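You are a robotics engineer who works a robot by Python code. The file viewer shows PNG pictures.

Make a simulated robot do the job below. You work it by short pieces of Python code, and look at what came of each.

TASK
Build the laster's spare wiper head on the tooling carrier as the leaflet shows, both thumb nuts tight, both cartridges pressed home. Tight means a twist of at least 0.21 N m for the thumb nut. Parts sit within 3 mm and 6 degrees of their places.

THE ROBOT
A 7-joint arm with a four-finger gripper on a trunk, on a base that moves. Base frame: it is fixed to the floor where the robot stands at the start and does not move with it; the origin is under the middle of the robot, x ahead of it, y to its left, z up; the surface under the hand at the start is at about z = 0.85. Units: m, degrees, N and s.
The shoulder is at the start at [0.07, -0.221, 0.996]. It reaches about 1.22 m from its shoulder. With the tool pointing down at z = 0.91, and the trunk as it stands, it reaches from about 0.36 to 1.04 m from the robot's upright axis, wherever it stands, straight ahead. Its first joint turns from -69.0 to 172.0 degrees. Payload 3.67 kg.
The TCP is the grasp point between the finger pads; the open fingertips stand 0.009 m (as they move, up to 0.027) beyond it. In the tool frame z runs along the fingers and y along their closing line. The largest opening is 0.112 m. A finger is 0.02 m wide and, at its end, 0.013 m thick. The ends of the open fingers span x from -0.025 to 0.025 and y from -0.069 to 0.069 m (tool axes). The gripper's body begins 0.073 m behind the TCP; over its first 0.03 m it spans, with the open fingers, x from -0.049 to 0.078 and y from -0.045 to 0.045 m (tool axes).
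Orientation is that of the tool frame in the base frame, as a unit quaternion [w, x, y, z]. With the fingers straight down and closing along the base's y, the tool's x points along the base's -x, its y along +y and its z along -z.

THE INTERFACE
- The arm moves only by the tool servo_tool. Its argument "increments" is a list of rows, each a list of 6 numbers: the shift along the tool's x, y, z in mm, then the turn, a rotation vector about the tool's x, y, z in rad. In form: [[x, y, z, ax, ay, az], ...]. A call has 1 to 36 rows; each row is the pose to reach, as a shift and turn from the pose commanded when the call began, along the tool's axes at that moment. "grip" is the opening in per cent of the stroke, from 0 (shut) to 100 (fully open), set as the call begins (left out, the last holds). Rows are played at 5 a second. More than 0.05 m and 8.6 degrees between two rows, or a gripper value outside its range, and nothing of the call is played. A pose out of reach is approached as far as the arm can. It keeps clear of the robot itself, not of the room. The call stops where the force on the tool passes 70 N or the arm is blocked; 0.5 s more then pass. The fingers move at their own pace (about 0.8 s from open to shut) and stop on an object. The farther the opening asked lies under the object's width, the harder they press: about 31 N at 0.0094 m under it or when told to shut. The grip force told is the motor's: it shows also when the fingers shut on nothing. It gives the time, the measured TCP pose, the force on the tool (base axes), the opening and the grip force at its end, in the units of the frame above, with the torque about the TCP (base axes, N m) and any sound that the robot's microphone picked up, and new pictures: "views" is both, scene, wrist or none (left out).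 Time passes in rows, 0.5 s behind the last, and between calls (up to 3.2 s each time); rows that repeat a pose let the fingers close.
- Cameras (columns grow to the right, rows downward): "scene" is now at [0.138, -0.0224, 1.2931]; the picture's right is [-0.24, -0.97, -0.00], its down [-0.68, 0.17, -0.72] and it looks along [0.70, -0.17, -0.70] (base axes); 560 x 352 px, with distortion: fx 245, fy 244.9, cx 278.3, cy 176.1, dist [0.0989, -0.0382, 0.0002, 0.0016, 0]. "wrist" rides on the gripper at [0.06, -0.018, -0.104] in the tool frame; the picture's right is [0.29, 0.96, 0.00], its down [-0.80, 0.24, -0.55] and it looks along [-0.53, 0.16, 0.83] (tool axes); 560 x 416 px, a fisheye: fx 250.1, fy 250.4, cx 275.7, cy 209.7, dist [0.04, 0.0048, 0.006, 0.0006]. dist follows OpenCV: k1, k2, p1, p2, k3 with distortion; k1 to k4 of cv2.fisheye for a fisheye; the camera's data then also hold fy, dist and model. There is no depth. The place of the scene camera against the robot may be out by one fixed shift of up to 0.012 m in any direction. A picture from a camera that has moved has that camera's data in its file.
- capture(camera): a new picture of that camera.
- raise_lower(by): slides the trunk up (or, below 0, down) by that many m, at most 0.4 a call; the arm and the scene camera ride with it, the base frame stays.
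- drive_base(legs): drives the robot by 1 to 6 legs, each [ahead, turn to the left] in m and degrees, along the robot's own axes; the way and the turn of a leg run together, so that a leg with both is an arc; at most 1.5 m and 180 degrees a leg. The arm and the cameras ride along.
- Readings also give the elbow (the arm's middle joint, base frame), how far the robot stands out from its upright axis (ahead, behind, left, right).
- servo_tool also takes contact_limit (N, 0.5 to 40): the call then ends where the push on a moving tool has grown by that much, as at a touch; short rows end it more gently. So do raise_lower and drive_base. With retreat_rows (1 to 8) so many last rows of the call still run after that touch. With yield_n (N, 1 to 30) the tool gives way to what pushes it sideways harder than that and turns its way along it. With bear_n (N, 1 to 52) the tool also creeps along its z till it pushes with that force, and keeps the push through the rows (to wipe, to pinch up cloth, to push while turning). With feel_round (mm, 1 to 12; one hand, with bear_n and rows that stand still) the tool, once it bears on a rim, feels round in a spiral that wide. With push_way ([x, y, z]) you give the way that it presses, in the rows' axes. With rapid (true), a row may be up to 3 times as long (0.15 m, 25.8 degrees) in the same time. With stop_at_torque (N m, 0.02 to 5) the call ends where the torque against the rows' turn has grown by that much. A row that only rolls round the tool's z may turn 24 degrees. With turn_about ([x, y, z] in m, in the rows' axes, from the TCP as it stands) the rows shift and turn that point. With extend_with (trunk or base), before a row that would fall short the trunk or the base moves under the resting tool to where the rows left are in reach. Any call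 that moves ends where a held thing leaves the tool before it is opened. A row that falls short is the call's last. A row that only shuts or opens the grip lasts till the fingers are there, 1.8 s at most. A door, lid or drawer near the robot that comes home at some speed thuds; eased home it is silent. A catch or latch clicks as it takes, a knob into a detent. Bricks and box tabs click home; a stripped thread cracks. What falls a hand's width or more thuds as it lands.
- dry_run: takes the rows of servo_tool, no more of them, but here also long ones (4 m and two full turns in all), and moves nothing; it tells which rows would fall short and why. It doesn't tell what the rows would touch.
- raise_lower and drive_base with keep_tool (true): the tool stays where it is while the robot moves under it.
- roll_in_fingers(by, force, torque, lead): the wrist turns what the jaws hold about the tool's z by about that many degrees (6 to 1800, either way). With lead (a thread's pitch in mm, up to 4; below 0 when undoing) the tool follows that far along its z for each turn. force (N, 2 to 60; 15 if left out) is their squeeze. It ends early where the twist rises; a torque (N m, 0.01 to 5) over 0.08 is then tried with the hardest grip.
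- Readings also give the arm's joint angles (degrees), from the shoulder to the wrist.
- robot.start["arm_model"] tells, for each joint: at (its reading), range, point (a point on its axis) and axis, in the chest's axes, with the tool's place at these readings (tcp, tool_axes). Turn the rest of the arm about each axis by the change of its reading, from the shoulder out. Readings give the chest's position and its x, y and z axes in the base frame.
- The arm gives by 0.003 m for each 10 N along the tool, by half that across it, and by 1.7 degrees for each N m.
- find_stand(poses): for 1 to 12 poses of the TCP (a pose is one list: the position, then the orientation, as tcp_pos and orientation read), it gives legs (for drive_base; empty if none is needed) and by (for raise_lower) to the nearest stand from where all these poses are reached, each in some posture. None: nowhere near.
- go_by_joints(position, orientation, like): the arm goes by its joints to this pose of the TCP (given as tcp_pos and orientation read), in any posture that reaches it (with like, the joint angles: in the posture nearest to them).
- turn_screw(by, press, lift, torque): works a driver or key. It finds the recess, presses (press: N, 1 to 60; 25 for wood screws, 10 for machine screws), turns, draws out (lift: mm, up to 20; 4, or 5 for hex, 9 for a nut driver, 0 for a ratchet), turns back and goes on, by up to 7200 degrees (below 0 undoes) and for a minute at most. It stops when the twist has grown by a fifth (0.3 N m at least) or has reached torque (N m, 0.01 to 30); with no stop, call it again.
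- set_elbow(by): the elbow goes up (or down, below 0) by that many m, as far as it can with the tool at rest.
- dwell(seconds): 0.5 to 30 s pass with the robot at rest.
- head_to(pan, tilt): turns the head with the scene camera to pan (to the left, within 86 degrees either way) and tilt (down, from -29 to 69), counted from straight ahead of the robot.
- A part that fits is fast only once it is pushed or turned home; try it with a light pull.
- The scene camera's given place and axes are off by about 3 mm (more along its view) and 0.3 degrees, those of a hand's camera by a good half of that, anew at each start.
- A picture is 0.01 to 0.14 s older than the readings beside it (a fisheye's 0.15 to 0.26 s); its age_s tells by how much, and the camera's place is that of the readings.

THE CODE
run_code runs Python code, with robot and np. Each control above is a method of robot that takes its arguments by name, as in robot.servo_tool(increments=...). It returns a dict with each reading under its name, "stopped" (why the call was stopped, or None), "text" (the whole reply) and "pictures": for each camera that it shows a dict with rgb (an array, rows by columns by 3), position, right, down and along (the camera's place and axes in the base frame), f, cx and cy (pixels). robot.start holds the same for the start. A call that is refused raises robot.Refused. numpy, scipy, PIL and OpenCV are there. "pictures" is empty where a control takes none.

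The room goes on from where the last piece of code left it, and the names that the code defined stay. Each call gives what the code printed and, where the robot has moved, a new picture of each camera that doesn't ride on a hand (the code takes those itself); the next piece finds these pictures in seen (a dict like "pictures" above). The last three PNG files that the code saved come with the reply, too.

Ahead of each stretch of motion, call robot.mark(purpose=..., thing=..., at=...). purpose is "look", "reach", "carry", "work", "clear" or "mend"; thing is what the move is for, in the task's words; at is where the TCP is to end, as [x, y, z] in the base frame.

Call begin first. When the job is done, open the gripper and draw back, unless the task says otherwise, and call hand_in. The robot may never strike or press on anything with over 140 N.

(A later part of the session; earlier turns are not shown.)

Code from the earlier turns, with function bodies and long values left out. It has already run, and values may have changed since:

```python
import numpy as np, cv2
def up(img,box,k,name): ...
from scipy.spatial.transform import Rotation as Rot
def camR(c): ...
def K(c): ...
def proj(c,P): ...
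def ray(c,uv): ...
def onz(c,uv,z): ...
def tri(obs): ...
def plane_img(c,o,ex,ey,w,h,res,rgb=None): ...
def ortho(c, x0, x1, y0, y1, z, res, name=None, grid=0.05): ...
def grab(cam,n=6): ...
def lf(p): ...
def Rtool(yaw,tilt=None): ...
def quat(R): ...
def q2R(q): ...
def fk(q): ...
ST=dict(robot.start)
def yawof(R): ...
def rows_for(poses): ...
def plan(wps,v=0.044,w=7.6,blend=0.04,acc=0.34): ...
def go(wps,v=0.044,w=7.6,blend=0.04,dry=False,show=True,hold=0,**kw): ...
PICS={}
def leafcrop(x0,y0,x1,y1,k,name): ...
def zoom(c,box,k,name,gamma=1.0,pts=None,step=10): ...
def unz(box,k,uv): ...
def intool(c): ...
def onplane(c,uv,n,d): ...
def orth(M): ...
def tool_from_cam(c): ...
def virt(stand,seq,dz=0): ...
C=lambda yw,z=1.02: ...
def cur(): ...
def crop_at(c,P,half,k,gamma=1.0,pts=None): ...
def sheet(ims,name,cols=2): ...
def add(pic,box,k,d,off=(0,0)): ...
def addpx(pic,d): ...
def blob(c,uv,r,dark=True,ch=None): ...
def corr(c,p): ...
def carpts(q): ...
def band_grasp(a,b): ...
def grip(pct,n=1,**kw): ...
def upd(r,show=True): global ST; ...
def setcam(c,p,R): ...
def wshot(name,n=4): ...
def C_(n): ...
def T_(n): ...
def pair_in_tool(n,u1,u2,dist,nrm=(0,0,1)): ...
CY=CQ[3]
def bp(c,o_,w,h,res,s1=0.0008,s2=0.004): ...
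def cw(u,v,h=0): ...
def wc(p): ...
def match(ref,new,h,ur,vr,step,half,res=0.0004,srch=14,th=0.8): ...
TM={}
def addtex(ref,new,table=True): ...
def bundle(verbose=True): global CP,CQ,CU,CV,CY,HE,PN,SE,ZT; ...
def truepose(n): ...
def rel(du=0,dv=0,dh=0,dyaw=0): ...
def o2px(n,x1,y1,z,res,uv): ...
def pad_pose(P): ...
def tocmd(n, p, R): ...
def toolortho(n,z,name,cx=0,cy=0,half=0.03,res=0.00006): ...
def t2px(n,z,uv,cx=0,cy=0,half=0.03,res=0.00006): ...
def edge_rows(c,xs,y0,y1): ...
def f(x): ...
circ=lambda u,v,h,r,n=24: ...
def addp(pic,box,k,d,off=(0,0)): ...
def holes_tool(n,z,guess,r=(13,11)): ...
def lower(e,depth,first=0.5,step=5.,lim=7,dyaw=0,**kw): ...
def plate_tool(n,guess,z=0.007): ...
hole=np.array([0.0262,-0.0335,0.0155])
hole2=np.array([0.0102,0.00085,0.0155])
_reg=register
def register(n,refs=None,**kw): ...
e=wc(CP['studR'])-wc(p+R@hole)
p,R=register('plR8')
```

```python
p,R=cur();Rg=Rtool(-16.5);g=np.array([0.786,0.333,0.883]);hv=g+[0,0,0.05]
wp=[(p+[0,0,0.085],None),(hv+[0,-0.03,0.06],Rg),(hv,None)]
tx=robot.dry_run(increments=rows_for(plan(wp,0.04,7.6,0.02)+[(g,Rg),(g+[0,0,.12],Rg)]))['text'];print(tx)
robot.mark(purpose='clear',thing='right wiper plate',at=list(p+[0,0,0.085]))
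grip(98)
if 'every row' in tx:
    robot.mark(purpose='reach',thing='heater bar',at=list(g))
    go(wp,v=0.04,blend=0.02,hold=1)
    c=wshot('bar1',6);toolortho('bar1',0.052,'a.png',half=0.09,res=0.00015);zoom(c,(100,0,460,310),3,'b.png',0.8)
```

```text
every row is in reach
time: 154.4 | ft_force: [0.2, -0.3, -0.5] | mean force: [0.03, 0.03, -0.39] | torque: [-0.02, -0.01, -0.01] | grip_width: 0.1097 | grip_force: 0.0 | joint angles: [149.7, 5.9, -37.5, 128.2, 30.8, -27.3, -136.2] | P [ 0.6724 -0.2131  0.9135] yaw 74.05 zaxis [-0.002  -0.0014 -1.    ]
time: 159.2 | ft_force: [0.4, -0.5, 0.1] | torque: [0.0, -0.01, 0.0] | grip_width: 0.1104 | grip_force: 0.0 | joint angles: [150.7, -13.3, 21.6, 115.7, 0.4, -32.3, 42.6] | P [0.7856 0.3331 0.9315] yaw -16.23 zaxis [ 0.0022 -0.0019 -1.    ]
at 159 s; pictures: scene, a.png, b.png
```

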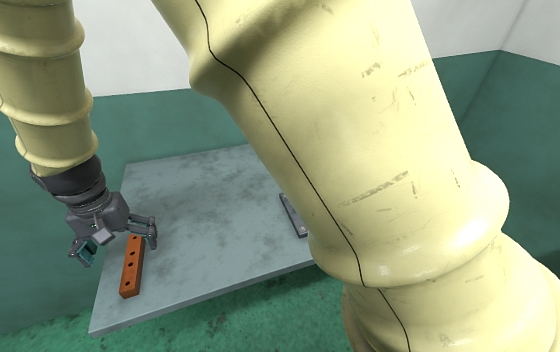

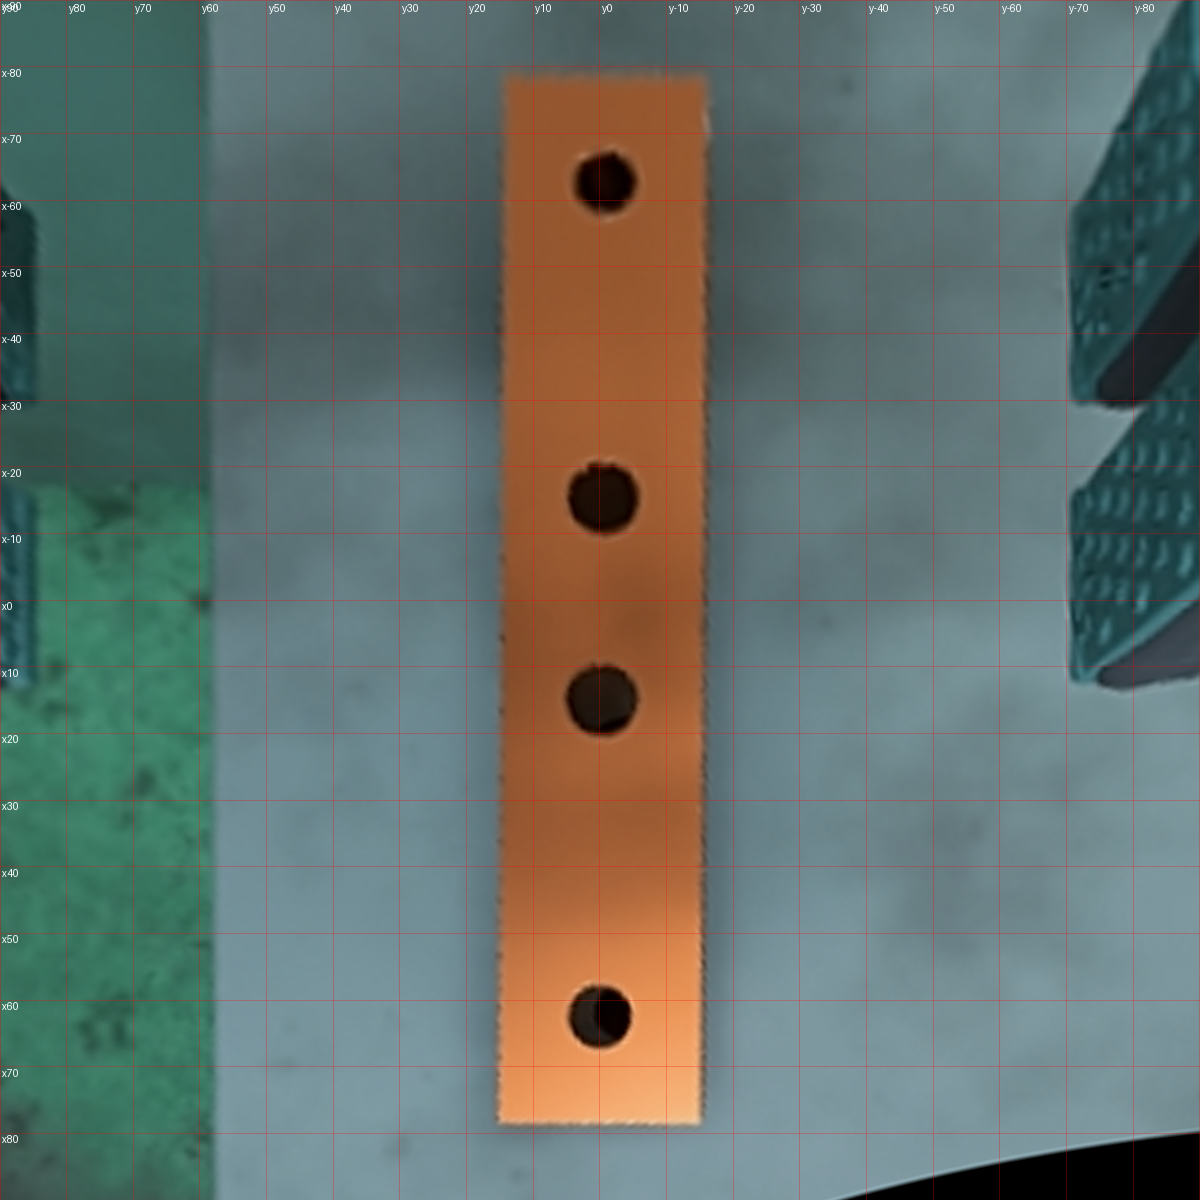

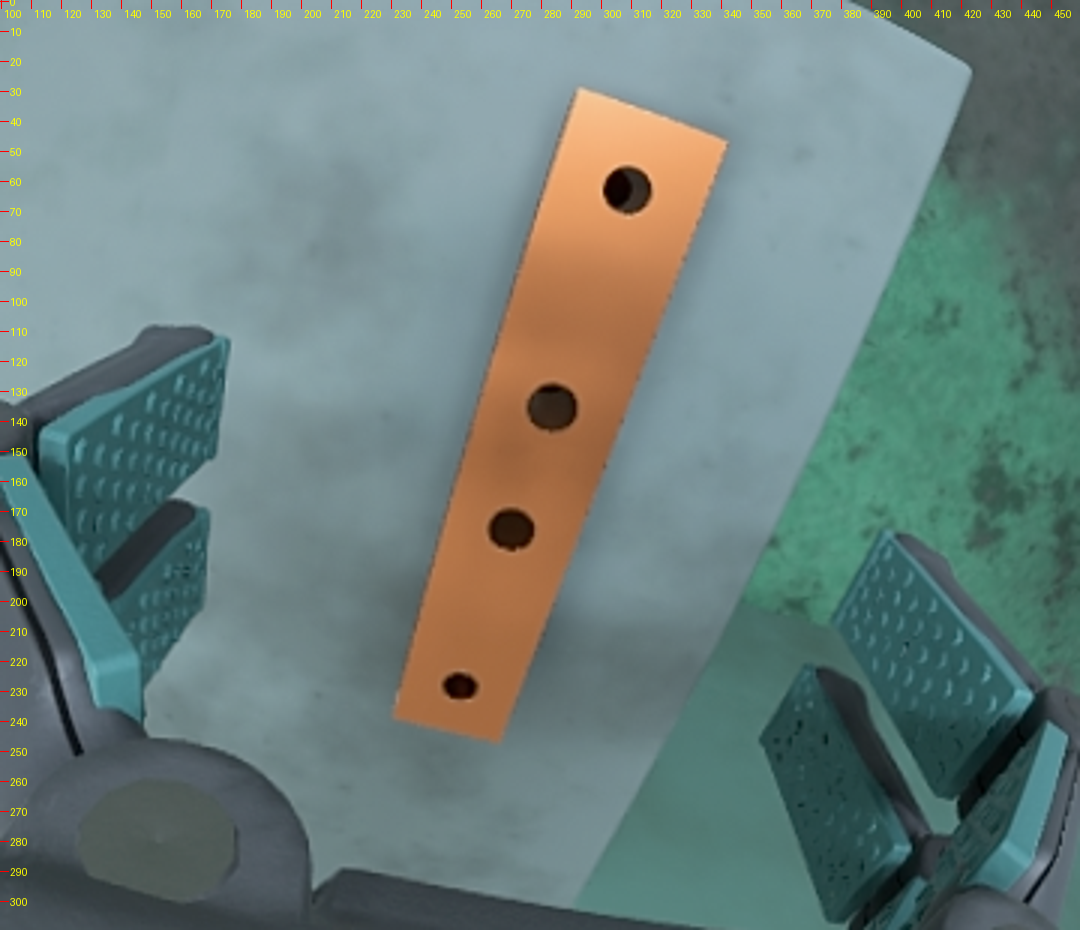

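```python
p,R=cur();Rg=R@Rot.from_euler('z',0.32,degrees=True).as_matrix()
r=go([(p+R@[0.0002,0,0.047],Rg)],v=0.005,contact_limit=8,hold=1,grip=42)
def bar_tool(n,z=0.004):
    cts=holes_tool(n,z,[(62,-0.4),(-62,-0.4)],(17,11));return pair_in_tool(n,cts[0],cts[1],2*CQ[6]/1000)
c=wshot('bar2',4);a,b=bar_tool('bar2');print(a,b)
if not r['stopped'] and np.abs((a+b)*500-[0,-0.4,4]).max()<2.5: grip(0)
c=wshot('bar3',4);print(bar_tool('bar3'));toolortho('bar3',0.004,'a.png',half=0.09,res=0.00015)
```

```text
time: 162.0 | ft_force: [0.0, 0.4, 0.1] | torque: [-0.01, -0.02, 0.0] | grip_width: 0.0465 | grip_force: 0.0 | joint angles: [146.1, -13.5, 21.6, 115.9, -3.4, -27.8, 46.5] | P [0.7833 0.3327 0.8865] yaw -16.78 zaxis [ 0.0024  0.0001 -1.    ]
[ 0.0621 -0.0006  0.006 ] [-0.0622 -0.0002  0.006 ]
time: 162.8 | ft_force: [-0.2, 0.5, 0.4] | mean force: [-0.31, -0.05, 0.12] | torque: [-0.16, -0.17, 0.06] | grip_width: 0.0299 | grip_force: 30.9 | joint angles: [146.1, -13.4, 21.6, 115.9, -3.4, -27.8, 46.4] | P [0.7834 0.3324 0.8864] yaw -16.75 zaxis [ 0.0023  0.0002 -1.    ]
(array([ 0.0617, -0.0005,  0.0055]), array([-0.0626, -0.0002,  0.0055]))
at 163 s; pictures: scene, a.png
```

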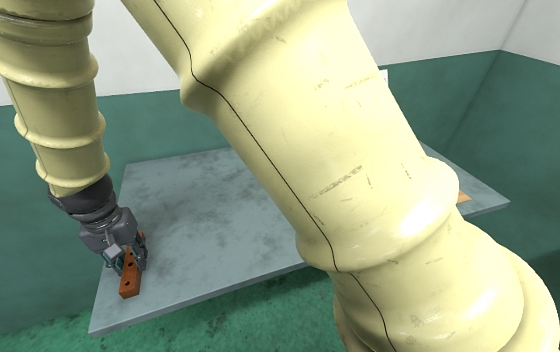

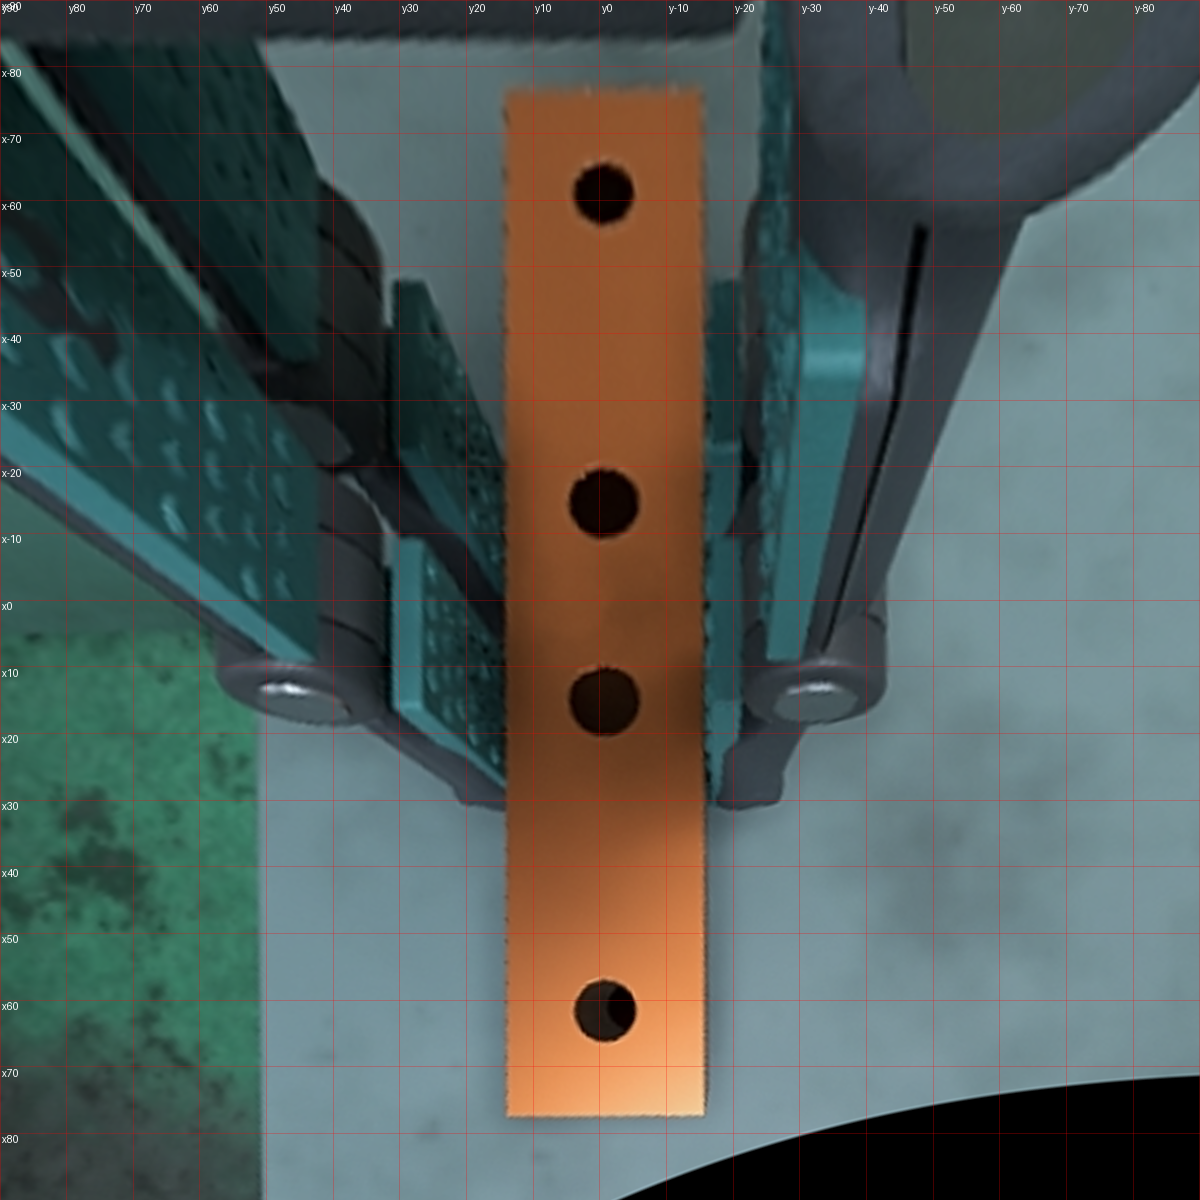

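```python
a,b=bar_tool('bar3');R=Rtool(CY+90+np.degrees(np.arctan2((a-b)[1],(a-b)[0])))
tg=(CP['studL']+CP['studR'])/2+[0,0,0.03+0.011]-R@((a+b)/2);p,_=cur()
robot.mark(purpose='carry',thing='heater bar',at=[tg[0],tg[1],0.942])
wp=[([p[0],p[1],0.96],None),([0.76,0.1,1.015],Rtool(30)),([tg[0],tg[1],1.018],R),(tg,R)]
go(wp,dry=True)
go(wp,v=0.032,w=5.5,blend=0.03,hold=1)
c=wshot('bar4',6);p,R=register('bar4',refs=['car2','car1','spA4']);a,b=bar_tool('bar4');print(a,b)
def barerr(n):
    p,R=truepose(n);a,b=bar_tool(n);eR=wc(CP['studR'])-wc(p+R@(a+[0,0,.03]));eL=wc(CP['studL'])-wc(p+R@(b+[0,0,.03]));print('eR',eR,'eL',eL)
    return (eR+eL)/2,np.degrees((eR[1]-eL[1])/124.3)
e,dy=barerr('bar4');print(e,dy)
zoom(c,(100,0,460,310),4,'a.png',0.8,pts=proj(C_('bar4'),list(CP.values())))
```

```text
17 every row is in reach
time: 169.0 | ft_force: [-0.7, 0.5, -11.4] | torque: [0.0, 0.0, 0.02] | grip_width: 0.0299 | grip_force: 30.5 | joint angles: [168.0, 22.6, -22.0, 124.2, -26.2, -38.2, -78.7] | P [ 0.7125 -0.1881  0.997 ] yaw 73.92 zaxis [ 0.0019 -0.0029 -1.    ]
reg bar4 121 rms 0.15 true-read [ 0.46 -1.08 -0.47] tcp uvh [  0.42  50.19 125.76] yaw 73.96 z [ 0.0005 -0.0028 -1.    ]
[0.0617 0.0004 0.0055] [-0.0626 -0.0003  0.0055]
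eR [ -0.0554   0.2755 -10.6633] eL [ -0.0601  -0.7611 -10.3522]
[ -0.0578  -0.2428 -10.5077] 0.4777991294682514
at 169 s; pictures: scene, a.png
```

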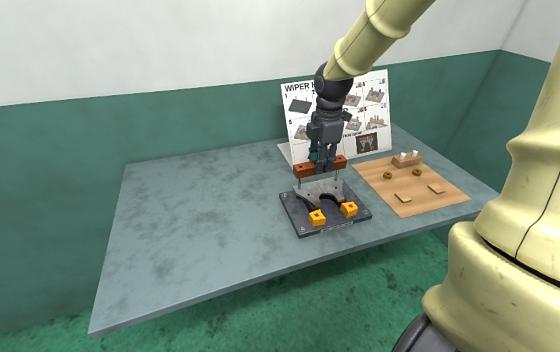

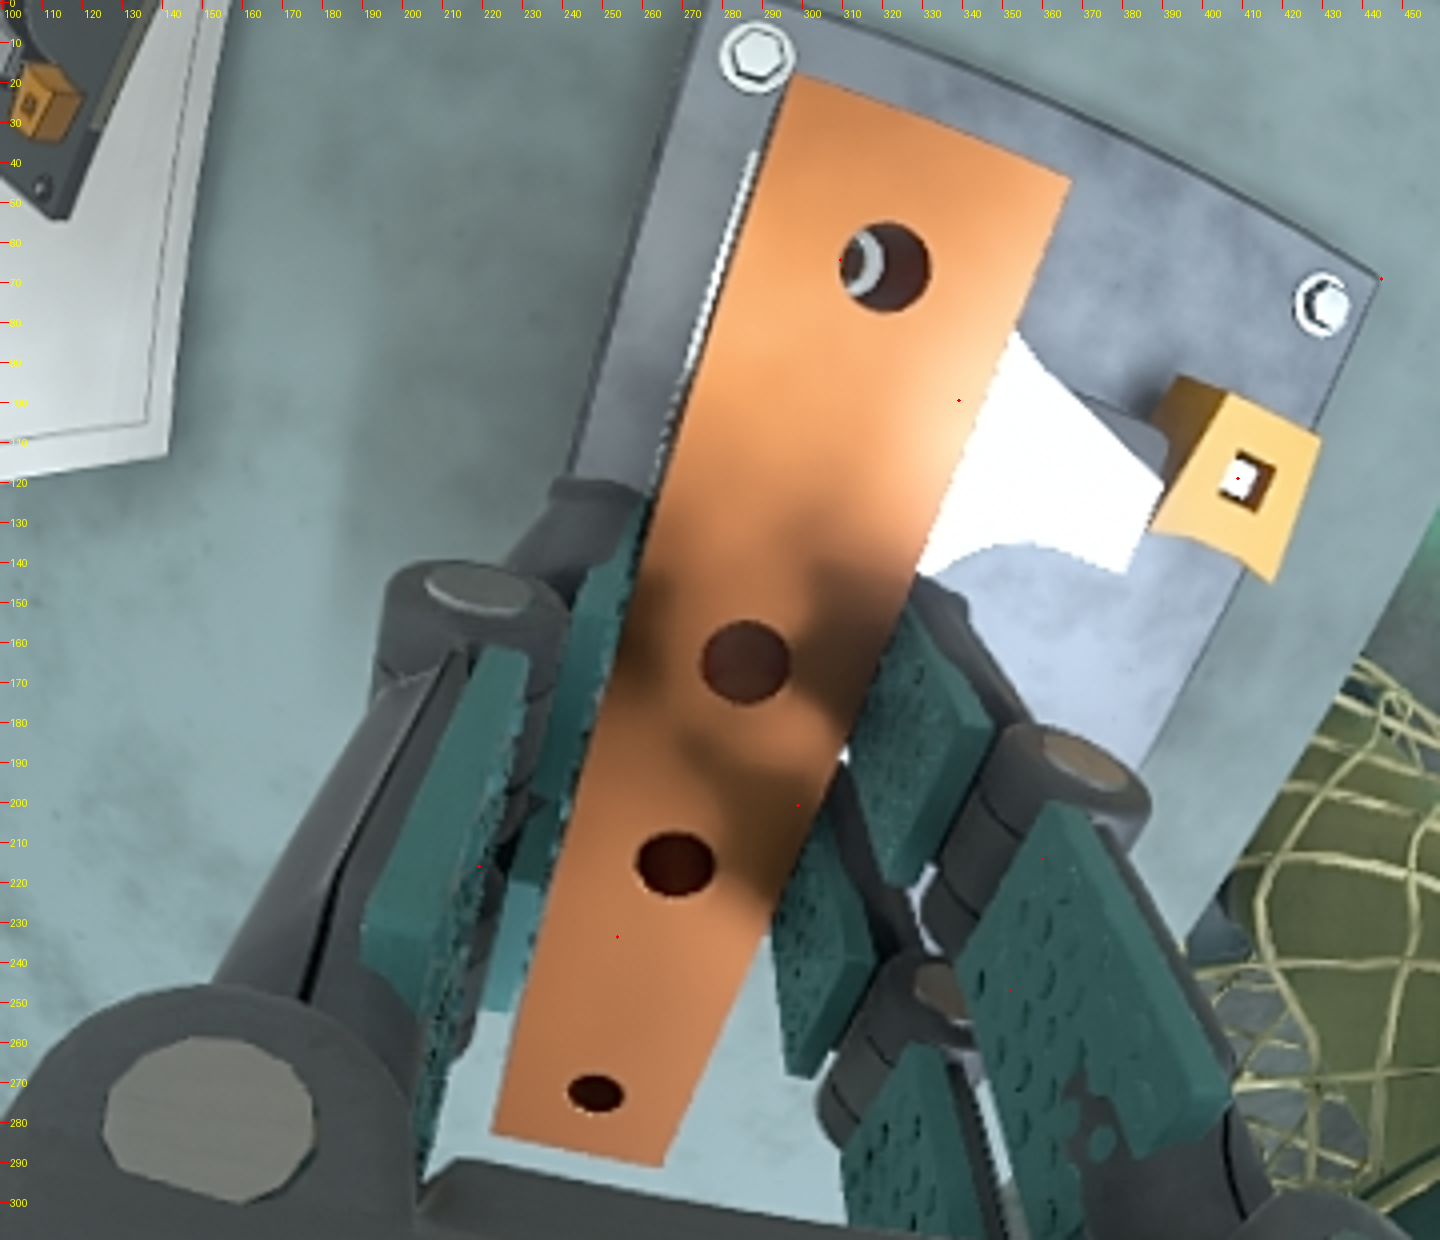

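```python
a,b=bar_tool('bar3')
def barerr(n):
    p,R=truepose(n);eR=wc(CP['studR'])-wc(p+R@(a+[0,0,.03]));eL=wc(CP['studL'])-wc(p+R@(b+[0,0,.03]));print('eR',eR,'eL',eL)
    return (eR+eL)/2,np.degrees((eR[1]-eL[1])/124.3)
e,dy=barerr('bar4')
go([rel(e[0],e[1],e[2]+2.5)],v=0.008,hold=1)
wshot('bar5',6);register('bar5');e,dy=barerr('bar5');print(e,dy)
if np.abs(e[:2]).max()<1.0 and abs(dy)<0.35:
    r=lower(e*0.7,-e[2]+CQ[8]-36+3.0,first=0.3,step=4,lim=10)
    wshot('bar6',4);register('bar6');barerr('bar6')
    zoom(PICS['bar6'],(100,0,460,310),3,'a.png',0.8)
```

```text
eR [ -0.0173  -0.567  -10.6535] eL [ -0.0178  -0.7108 -10.3413]
time: 170.2 | ft_force: [0.4, 0.5, -11.4] | torque: [-0.02, 0.01, -0.01] | grip_width: 0.0299 | grip_force: 30.5 | joint angles: [167.2, 22.8, -22.1, 124.4, -26.5, -37.2, -78.5] | P [ 0.7125 -0.1894  0.9879] yaw 73.91 zaxis [ 0.0006 -0.0027 -1.    ]
reg bar5 119 rms 0.16 true-read [-0.5   0.12  1.05] tcp uvh [  0.76  49.27 118.14] yaw 73.98 z [-0.0001 -0.0018 -1.    ]
eR [-0.3378  0.364  -2.9892] eL [-0.338   0.256  -2.7695]
[-0.3379  0.31   -2.8794] 0.049812159509624455
time: 174.2 | ft_force: [-0.2, 0.5, -10.7] | torque: [-0.01, 0.04, 0.01] | grip_width: 0.0299 | grip_force: 31.1 | joint angles: [162.5, 24.0, -22.2, 125.1, -27.8, -31.9, -77.7] | stopped in row 16: the force on the tool changed by as much as was asked; the commanded pose now lies on the row's line, as far along as the tool got | P [ 0.7132 -0.19    0.9432] yaw 73.97 zaxis [ 0.0014 -0.0008 -1.    ]
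reg bar6 92 rms 0.21 true-read [-0.54  0.69 -0.76] tcp uvh [ 0.62 49.88 71.61] yaw 74.03 z [ 0.0006 -0.0001 -1.    ]
eR [-0.1333 -0.2999 43.6553] eL [-0.1333 -0.3035 43.6506]
at 174 s; pictures: scene, a.png
```

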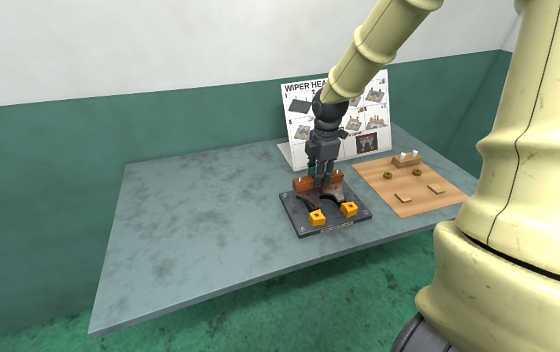

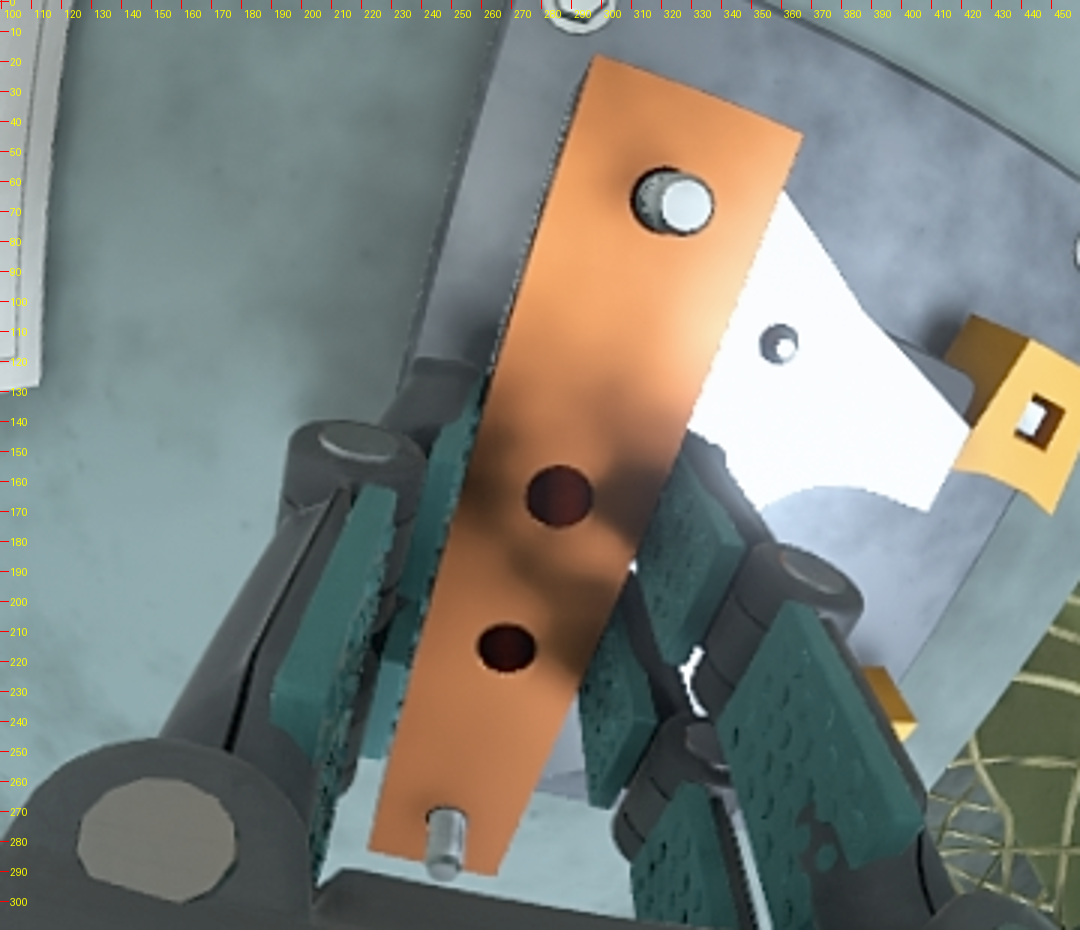

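```python
p,R=cur();robot.mark(purpose='clear',thing='heater bar',at=list(p+[0,0,0.06]))
grip(40)
wshot('bar7',6);register('bar7');a,b=bar_tool('bar3')
PICS['S4']=grab('scene',8);PN['S4']=PN['S1']
N={}
for nm,gs,pics in [('nut1',[.640,-.453,.876],['S0b','W0','board1','S4','plL1']),('nut2',[.592,-.545,.876],['S0b','W0','S4'])]:
    ob=[]
    for k in pics:
        c=C_(k);u=proj(c,gs)[0];g_=cv2.GaussianBlur(c['rgb'][...,0].astype(np.float32),(0,0),0.7);rr=4 if k[0] in 'SW' else 9;x0,y0=int(u[0])-rr,int(u[1])-rr
        j,i=np.unravel_index(g_[y0:y0+2*rr+1,x0:x0+2*rr+1].argmin(),(2*rr+1,)*2);ob.append((c,blob(c,(x0+i,y0+j),{'S0b':2,'S4':2,'W0':5,'board1':6,'plL1':7}[k],ch=0)[0]))
    ob=ob[:4];P,er=tri(ob);N[nm]=P;print(nm,P,wc(P),er)
ims=[crop_at(C_(k),[.64,-.53,.88],hf,kk,0.8)[0] for k,hf,kk in [('S4',(36,26),11),('S0b',(40,28),10)]];sheet(ims,'a.png')
zoom(PICS['plR1'],(0,20,170,180),8,'b.png',0.8)
zoom(PICS['bar7'],(100,0,460,310),3,'c.png',0.8)
```

```text
time: 175.8 | ft_force: [0.2, 1.1, 0.1] | mean force: [-0.02, 0.07, -0.98] | torque: [0.01, 0.0, -0.03] | grip_width: 0.0449 | grip_force: 0.0 | joint angles: [162.4, 24.1, -22.1, 125.0, -27.8, -31.8, -77.7] | P [ 0.713  -0.1896  0.9428] yaw 73.98 zaxis [ 0.0021 -0.0001 -1.    ]
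reg bar7 92 rms 0.19 true-read [-0.67  0.81 -0.5 ] tcp uvh [ 0.23 49.46 71.48] yaw 74.00 z [ 0.0006  0.0009 -1.    ]
nut1 [ 0.6445 -0.4535  0.8695] [273.3945  56.548   -1.3206] [array([-0.1,  0. ]), array([-0.1, -0.2]), array([-0.1,  0.5]), array([0.1, 0.1])]
nut2 [ 0.5993 -0.5482  0.8695] [376.8648  38.9714  -1.2632] [array([-0.2, -0.1]), array([-0.2, -0.3]), array([0., 0.])]
at 176 s; pictures: scene, a.png, b.png, c.png
```

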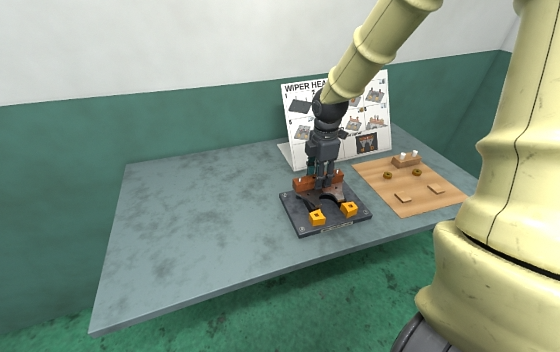

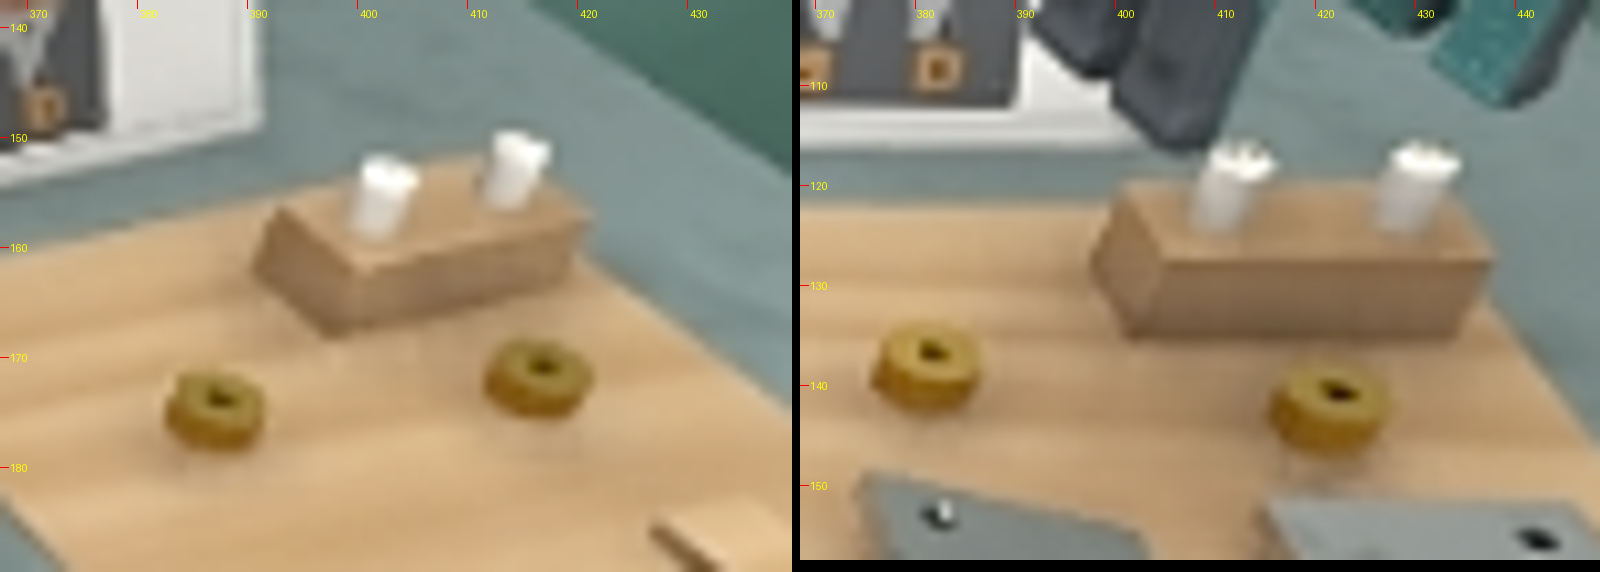

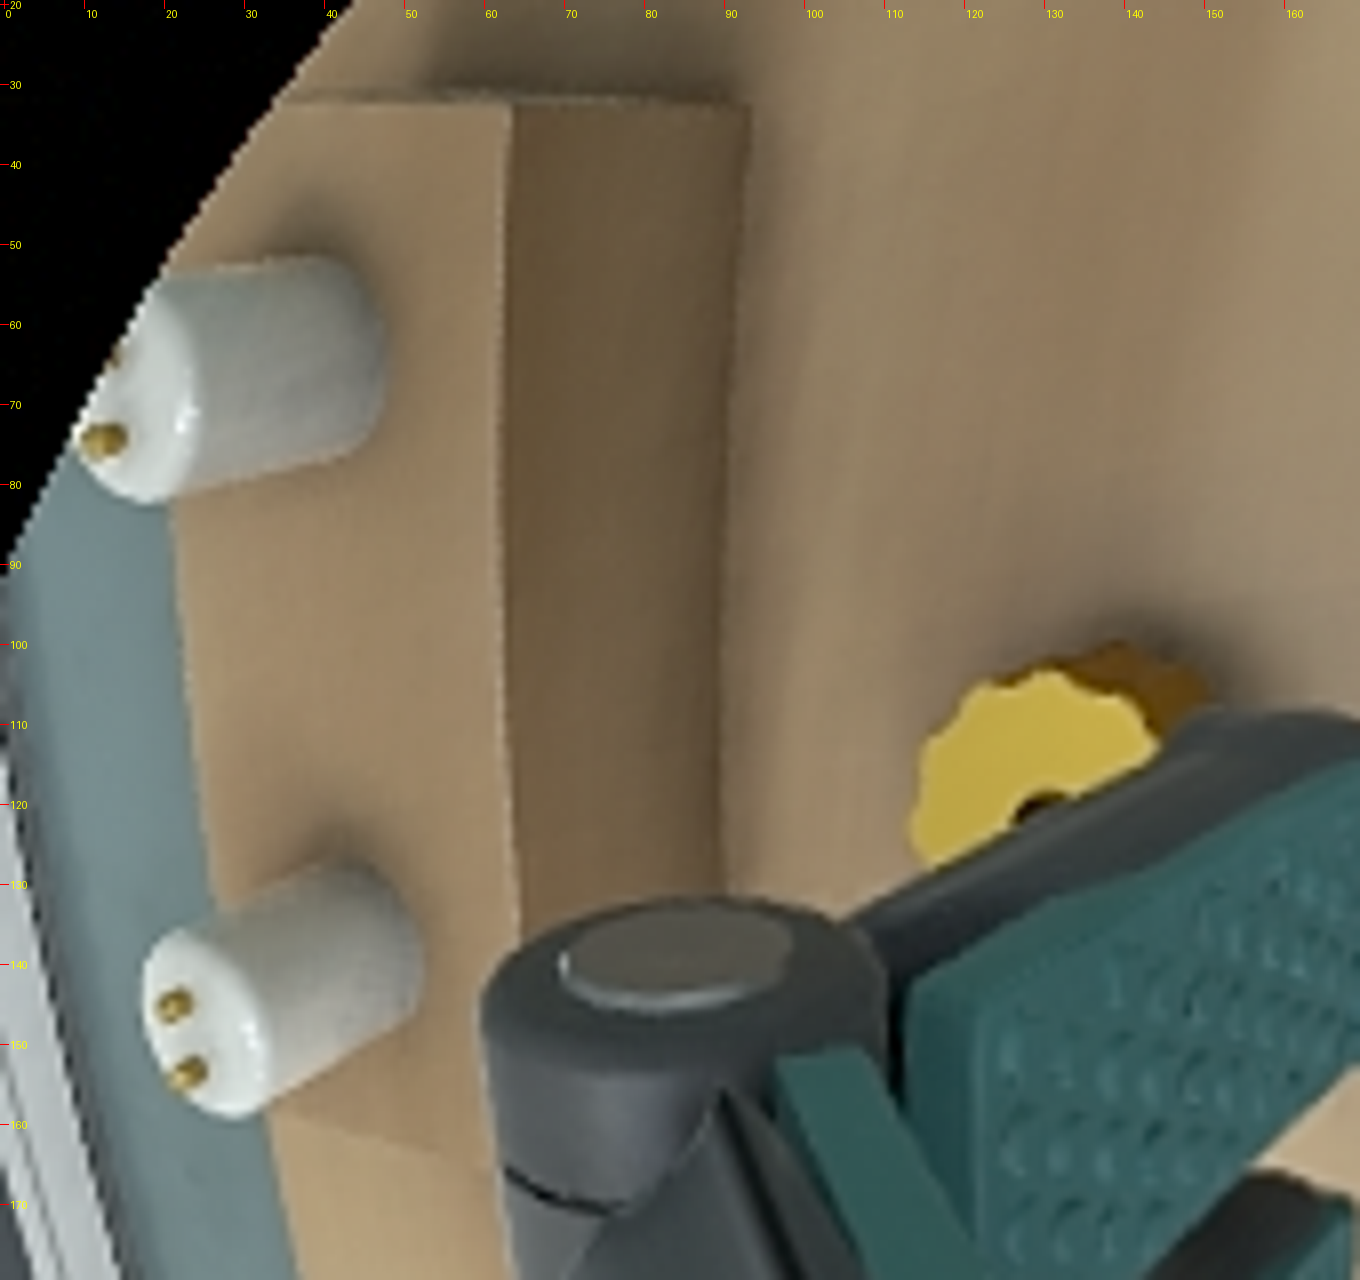

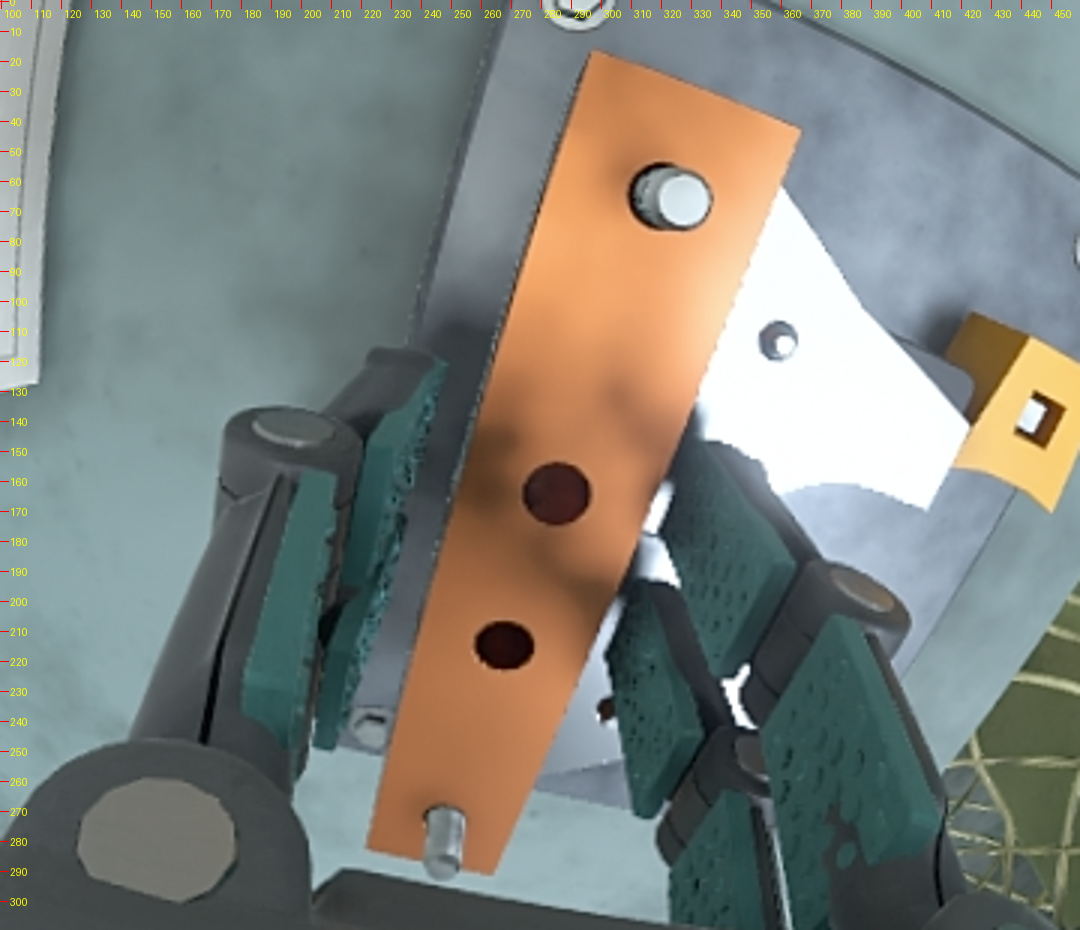

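```python
p,R=cur();Rg=Rtool(CY+90);g=N['nut1']+[0,0,0.0137];hv=g+[0,0,0.032]
robot.mark(purpose='reach',thing='thumb nut',at=list(g))
go([(p+[0,0,0.06],None),(hv+[0.005,0.02,0.085],Rg),(hv,None)],v=0.036,blend=0.02,hold=1)
c=wshot('nA1',6);toolortho('nA1',cur()[0][2]-0.8695,'a.png',half=0.03,res=0.00006);zoom(c,(100,0,460,310),3,'b.png',0.8)
```

```text
time: 179.2 | ft_force: [-0.3, -0.5, -0.4] | torque: [-0.01, 0.02, -0.03] | grip_width: 0.0449 | grip_force: 0.1 | joint angles: [157.5, 30.7, -47.3, 107.8, -3.7, -34.9, -123.8] | P [ 0.6451 -0.4519  0.9134] yaw 73.96 zaxis [ 0.0014  0.0001 -1.    ]
at 179 s; pictures: scene, a.png, b.png
```

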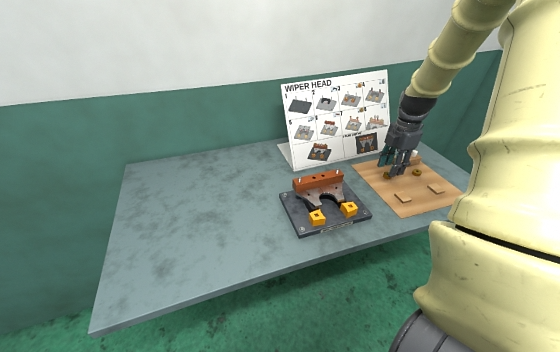

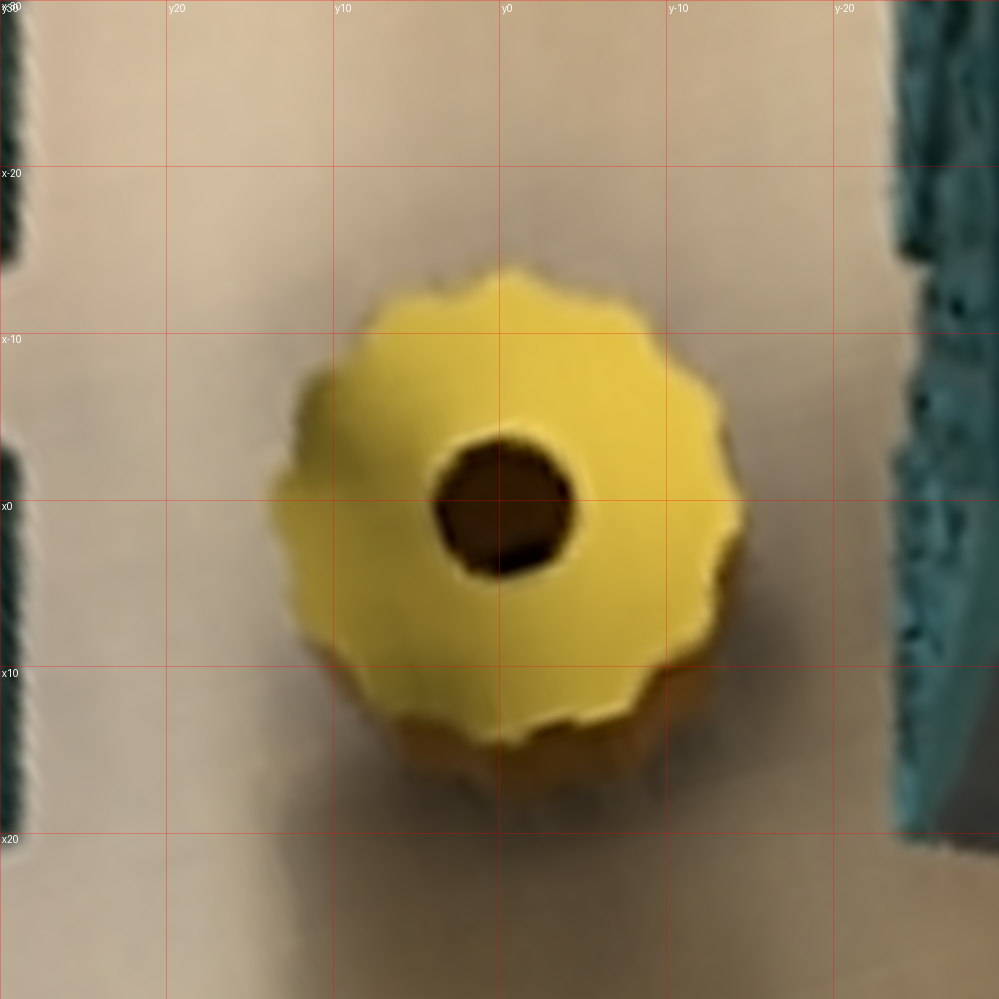

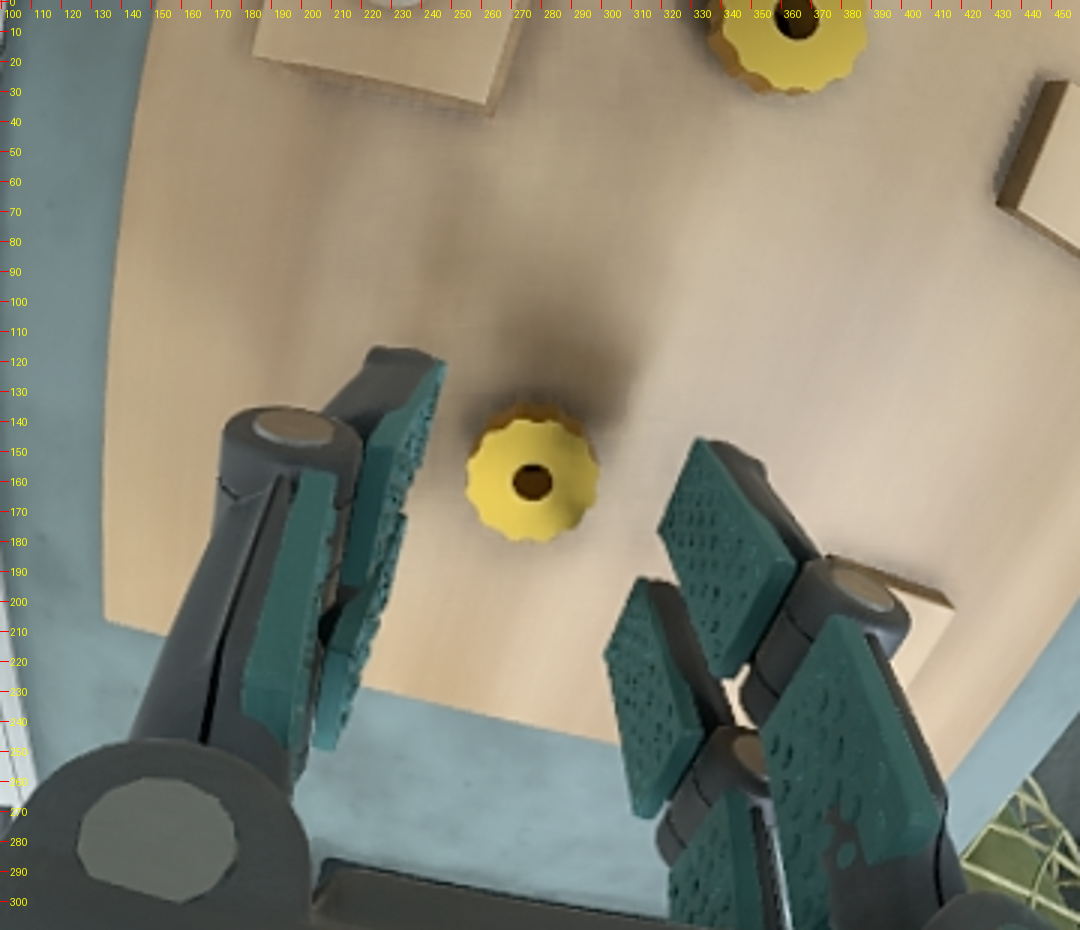

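```python
def nut_tool(n,z,gs=(0,-0.4),r=11):
    t=T_(n);ct=blob(PICS[n],proj(t,[gs[0]/1000,gs[1]/1000,z])[0],r,ch=0)[1];P=onz(t,ct,z);return P.mean(0),2*np.linalg.norm(P-P.mean(0),axis=1).mean()
p,R=cur();m,dh=nut_tool('nA1',p[2]-0.8695);print(m,dh)
r=go([(p+R@(m-[0,-0.0004,0.0137]),R)],v=0.005,contact_limit=6,hold=1,grip=35)
c=wshot('nA2',6);print(nut_tool('nA2',0.0137,r=13));toolortho('nA2',0.0137,'a.png',half=0.03,res=0.00006)
```

```text
[ 0.0006 -0.0001  0.0439] 0.008468272700318136
time: 181.4 | ft_force: [0.6, -0.1, 0.5] | torque: [0.01, -0.01, 0.0] | grip_width: 0.0389 | grip_force: 0.1 | joint angles: [155.5, 32.9, -46.4, 107.6, -4.2, -32.4, -123.5] | P [ 0.644  -0.4545  0.8843] yaw 74.02 zaxis [ 0.      0.0005 -1.    ]
(array([-0.0012, -0.0006,  0.0137]), np.float64(0.008430856197450114))
at 181 s; pictures: scene, a.png
```

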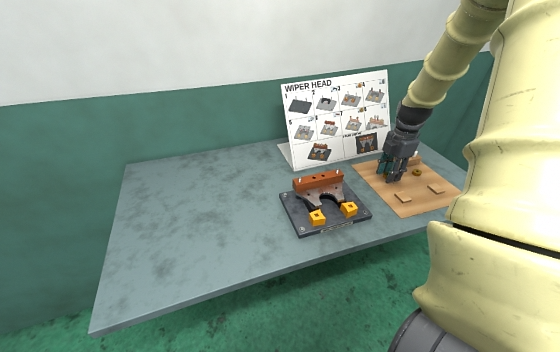

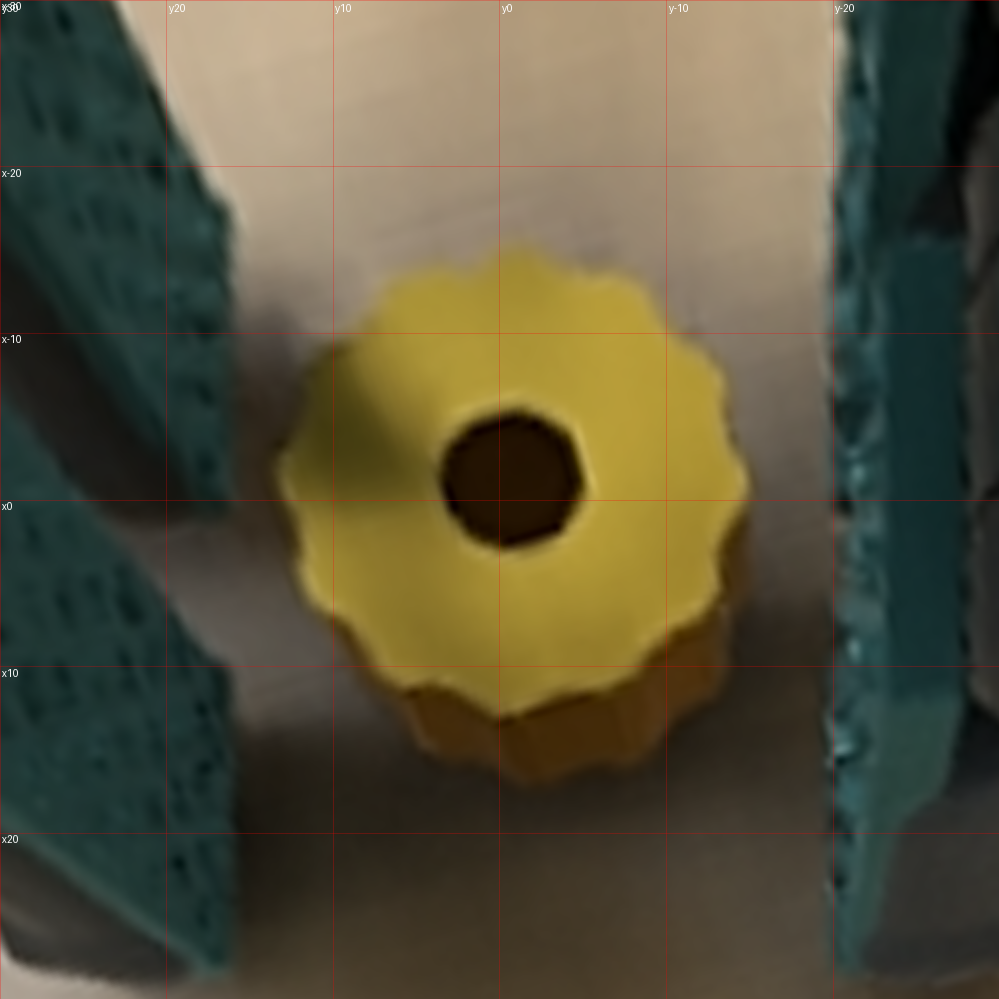

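```python
upd(robot.servo_tool(increments=[[-0.7,-0.1,0,0,0,0]]))
grip(0)
c=wshot('nA3',6);print(nut_tool('nA3',0.0137,r=13));toolortho('nA3',0.0137,'a.png',half=0.03,res=0.00006)
assert 0.022<ST['grip_width']<0.03
R=Rtool(CY+90);tg=CP['studR']+[0,0,0.0137+0.017+0.008];p,_=cur()
robot.mark(purpose='carry',thing='thumb nut',at=[tg[0],tg[1],0.98])
go([([p[0],p[1]+0.005,1.0],R),([tg[0],tg[1],1.005],R),(tg,R)],v=0.032,blend=0.035,hold=1)
c=wshot('nA4',6);p,R=register('nA4');print(nut_tool('nA4',0.0137,r=13))
zoom(c,(100,0,460,310),4,'b.png',0.8,pts=proj(C_('nA4'),list(CP.values())))
PICS['S5']=grab('scene',10);crop_at(PICS['S5'],CP['studR']+[0,0,.02],25,18,0.7)[0].save('c.png')
```

```text
time: 181.7 | ft_force: [0.5, 0.0, 0.3] | torque: [0.02, 0.03, 0.0] | grip_width: 0.0389 | grip_force: 0.1 | joint angles: [155.5, 32.9, -46.4, 107.6, -4.2, -32.4, -123.5] | P [ 0.644  -0.4547  0.8842] yaw 74.02 zaxis [ 0.0001  0.0005 -1.    ]
time: 182.3 | ft_force: [0.4, -0.3, -0.5] | mean force: [0.17, 0.38, -0.19] | torque: [0.02, 0.01, 0.0] | grip_width: 0.0261 | grip_force: 30.2 | joint angles: [155.5, 32.9, -46.3, 107.5, -4.2, -32.5, -123.5] | P [ 0.6455 -0.4528  0.8839] yaw 74.02 zaxis [ 0.0003  0.0016 -1.    ]
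(array([-0.0019,  0.0021,  0.0137]), np.float64(0.010493749424935158))
time: 185.6 | ft_force: [-0.4, 0.4, -0.8] | torque: [0.05, 0.03, 0.02] | grip_width: 0.0261 | grip_force: 30.9 | joint angles: [160.3, 12.0, -35.7, 122.1, 3.8, -35.0, -113.4] | P [ 0.6944 -0.2489  0.9893] yaw 74.45 zaxis [ 0.0012 -0.0007 -1.    ]
reg nA4 123 rms 0.17 true-read [-0.35  0.34 -0.24] tcp uvh [ 62.69  48.19 118.23] yaw 74.42 z [ 0.0001  0.0004 -1.    ]
(array([-0.0001,  0.0003,  0.0137]), np.float64(0.00754893257233109))
at 186 s; pictures: scene, a.png, b.png, c.png
```

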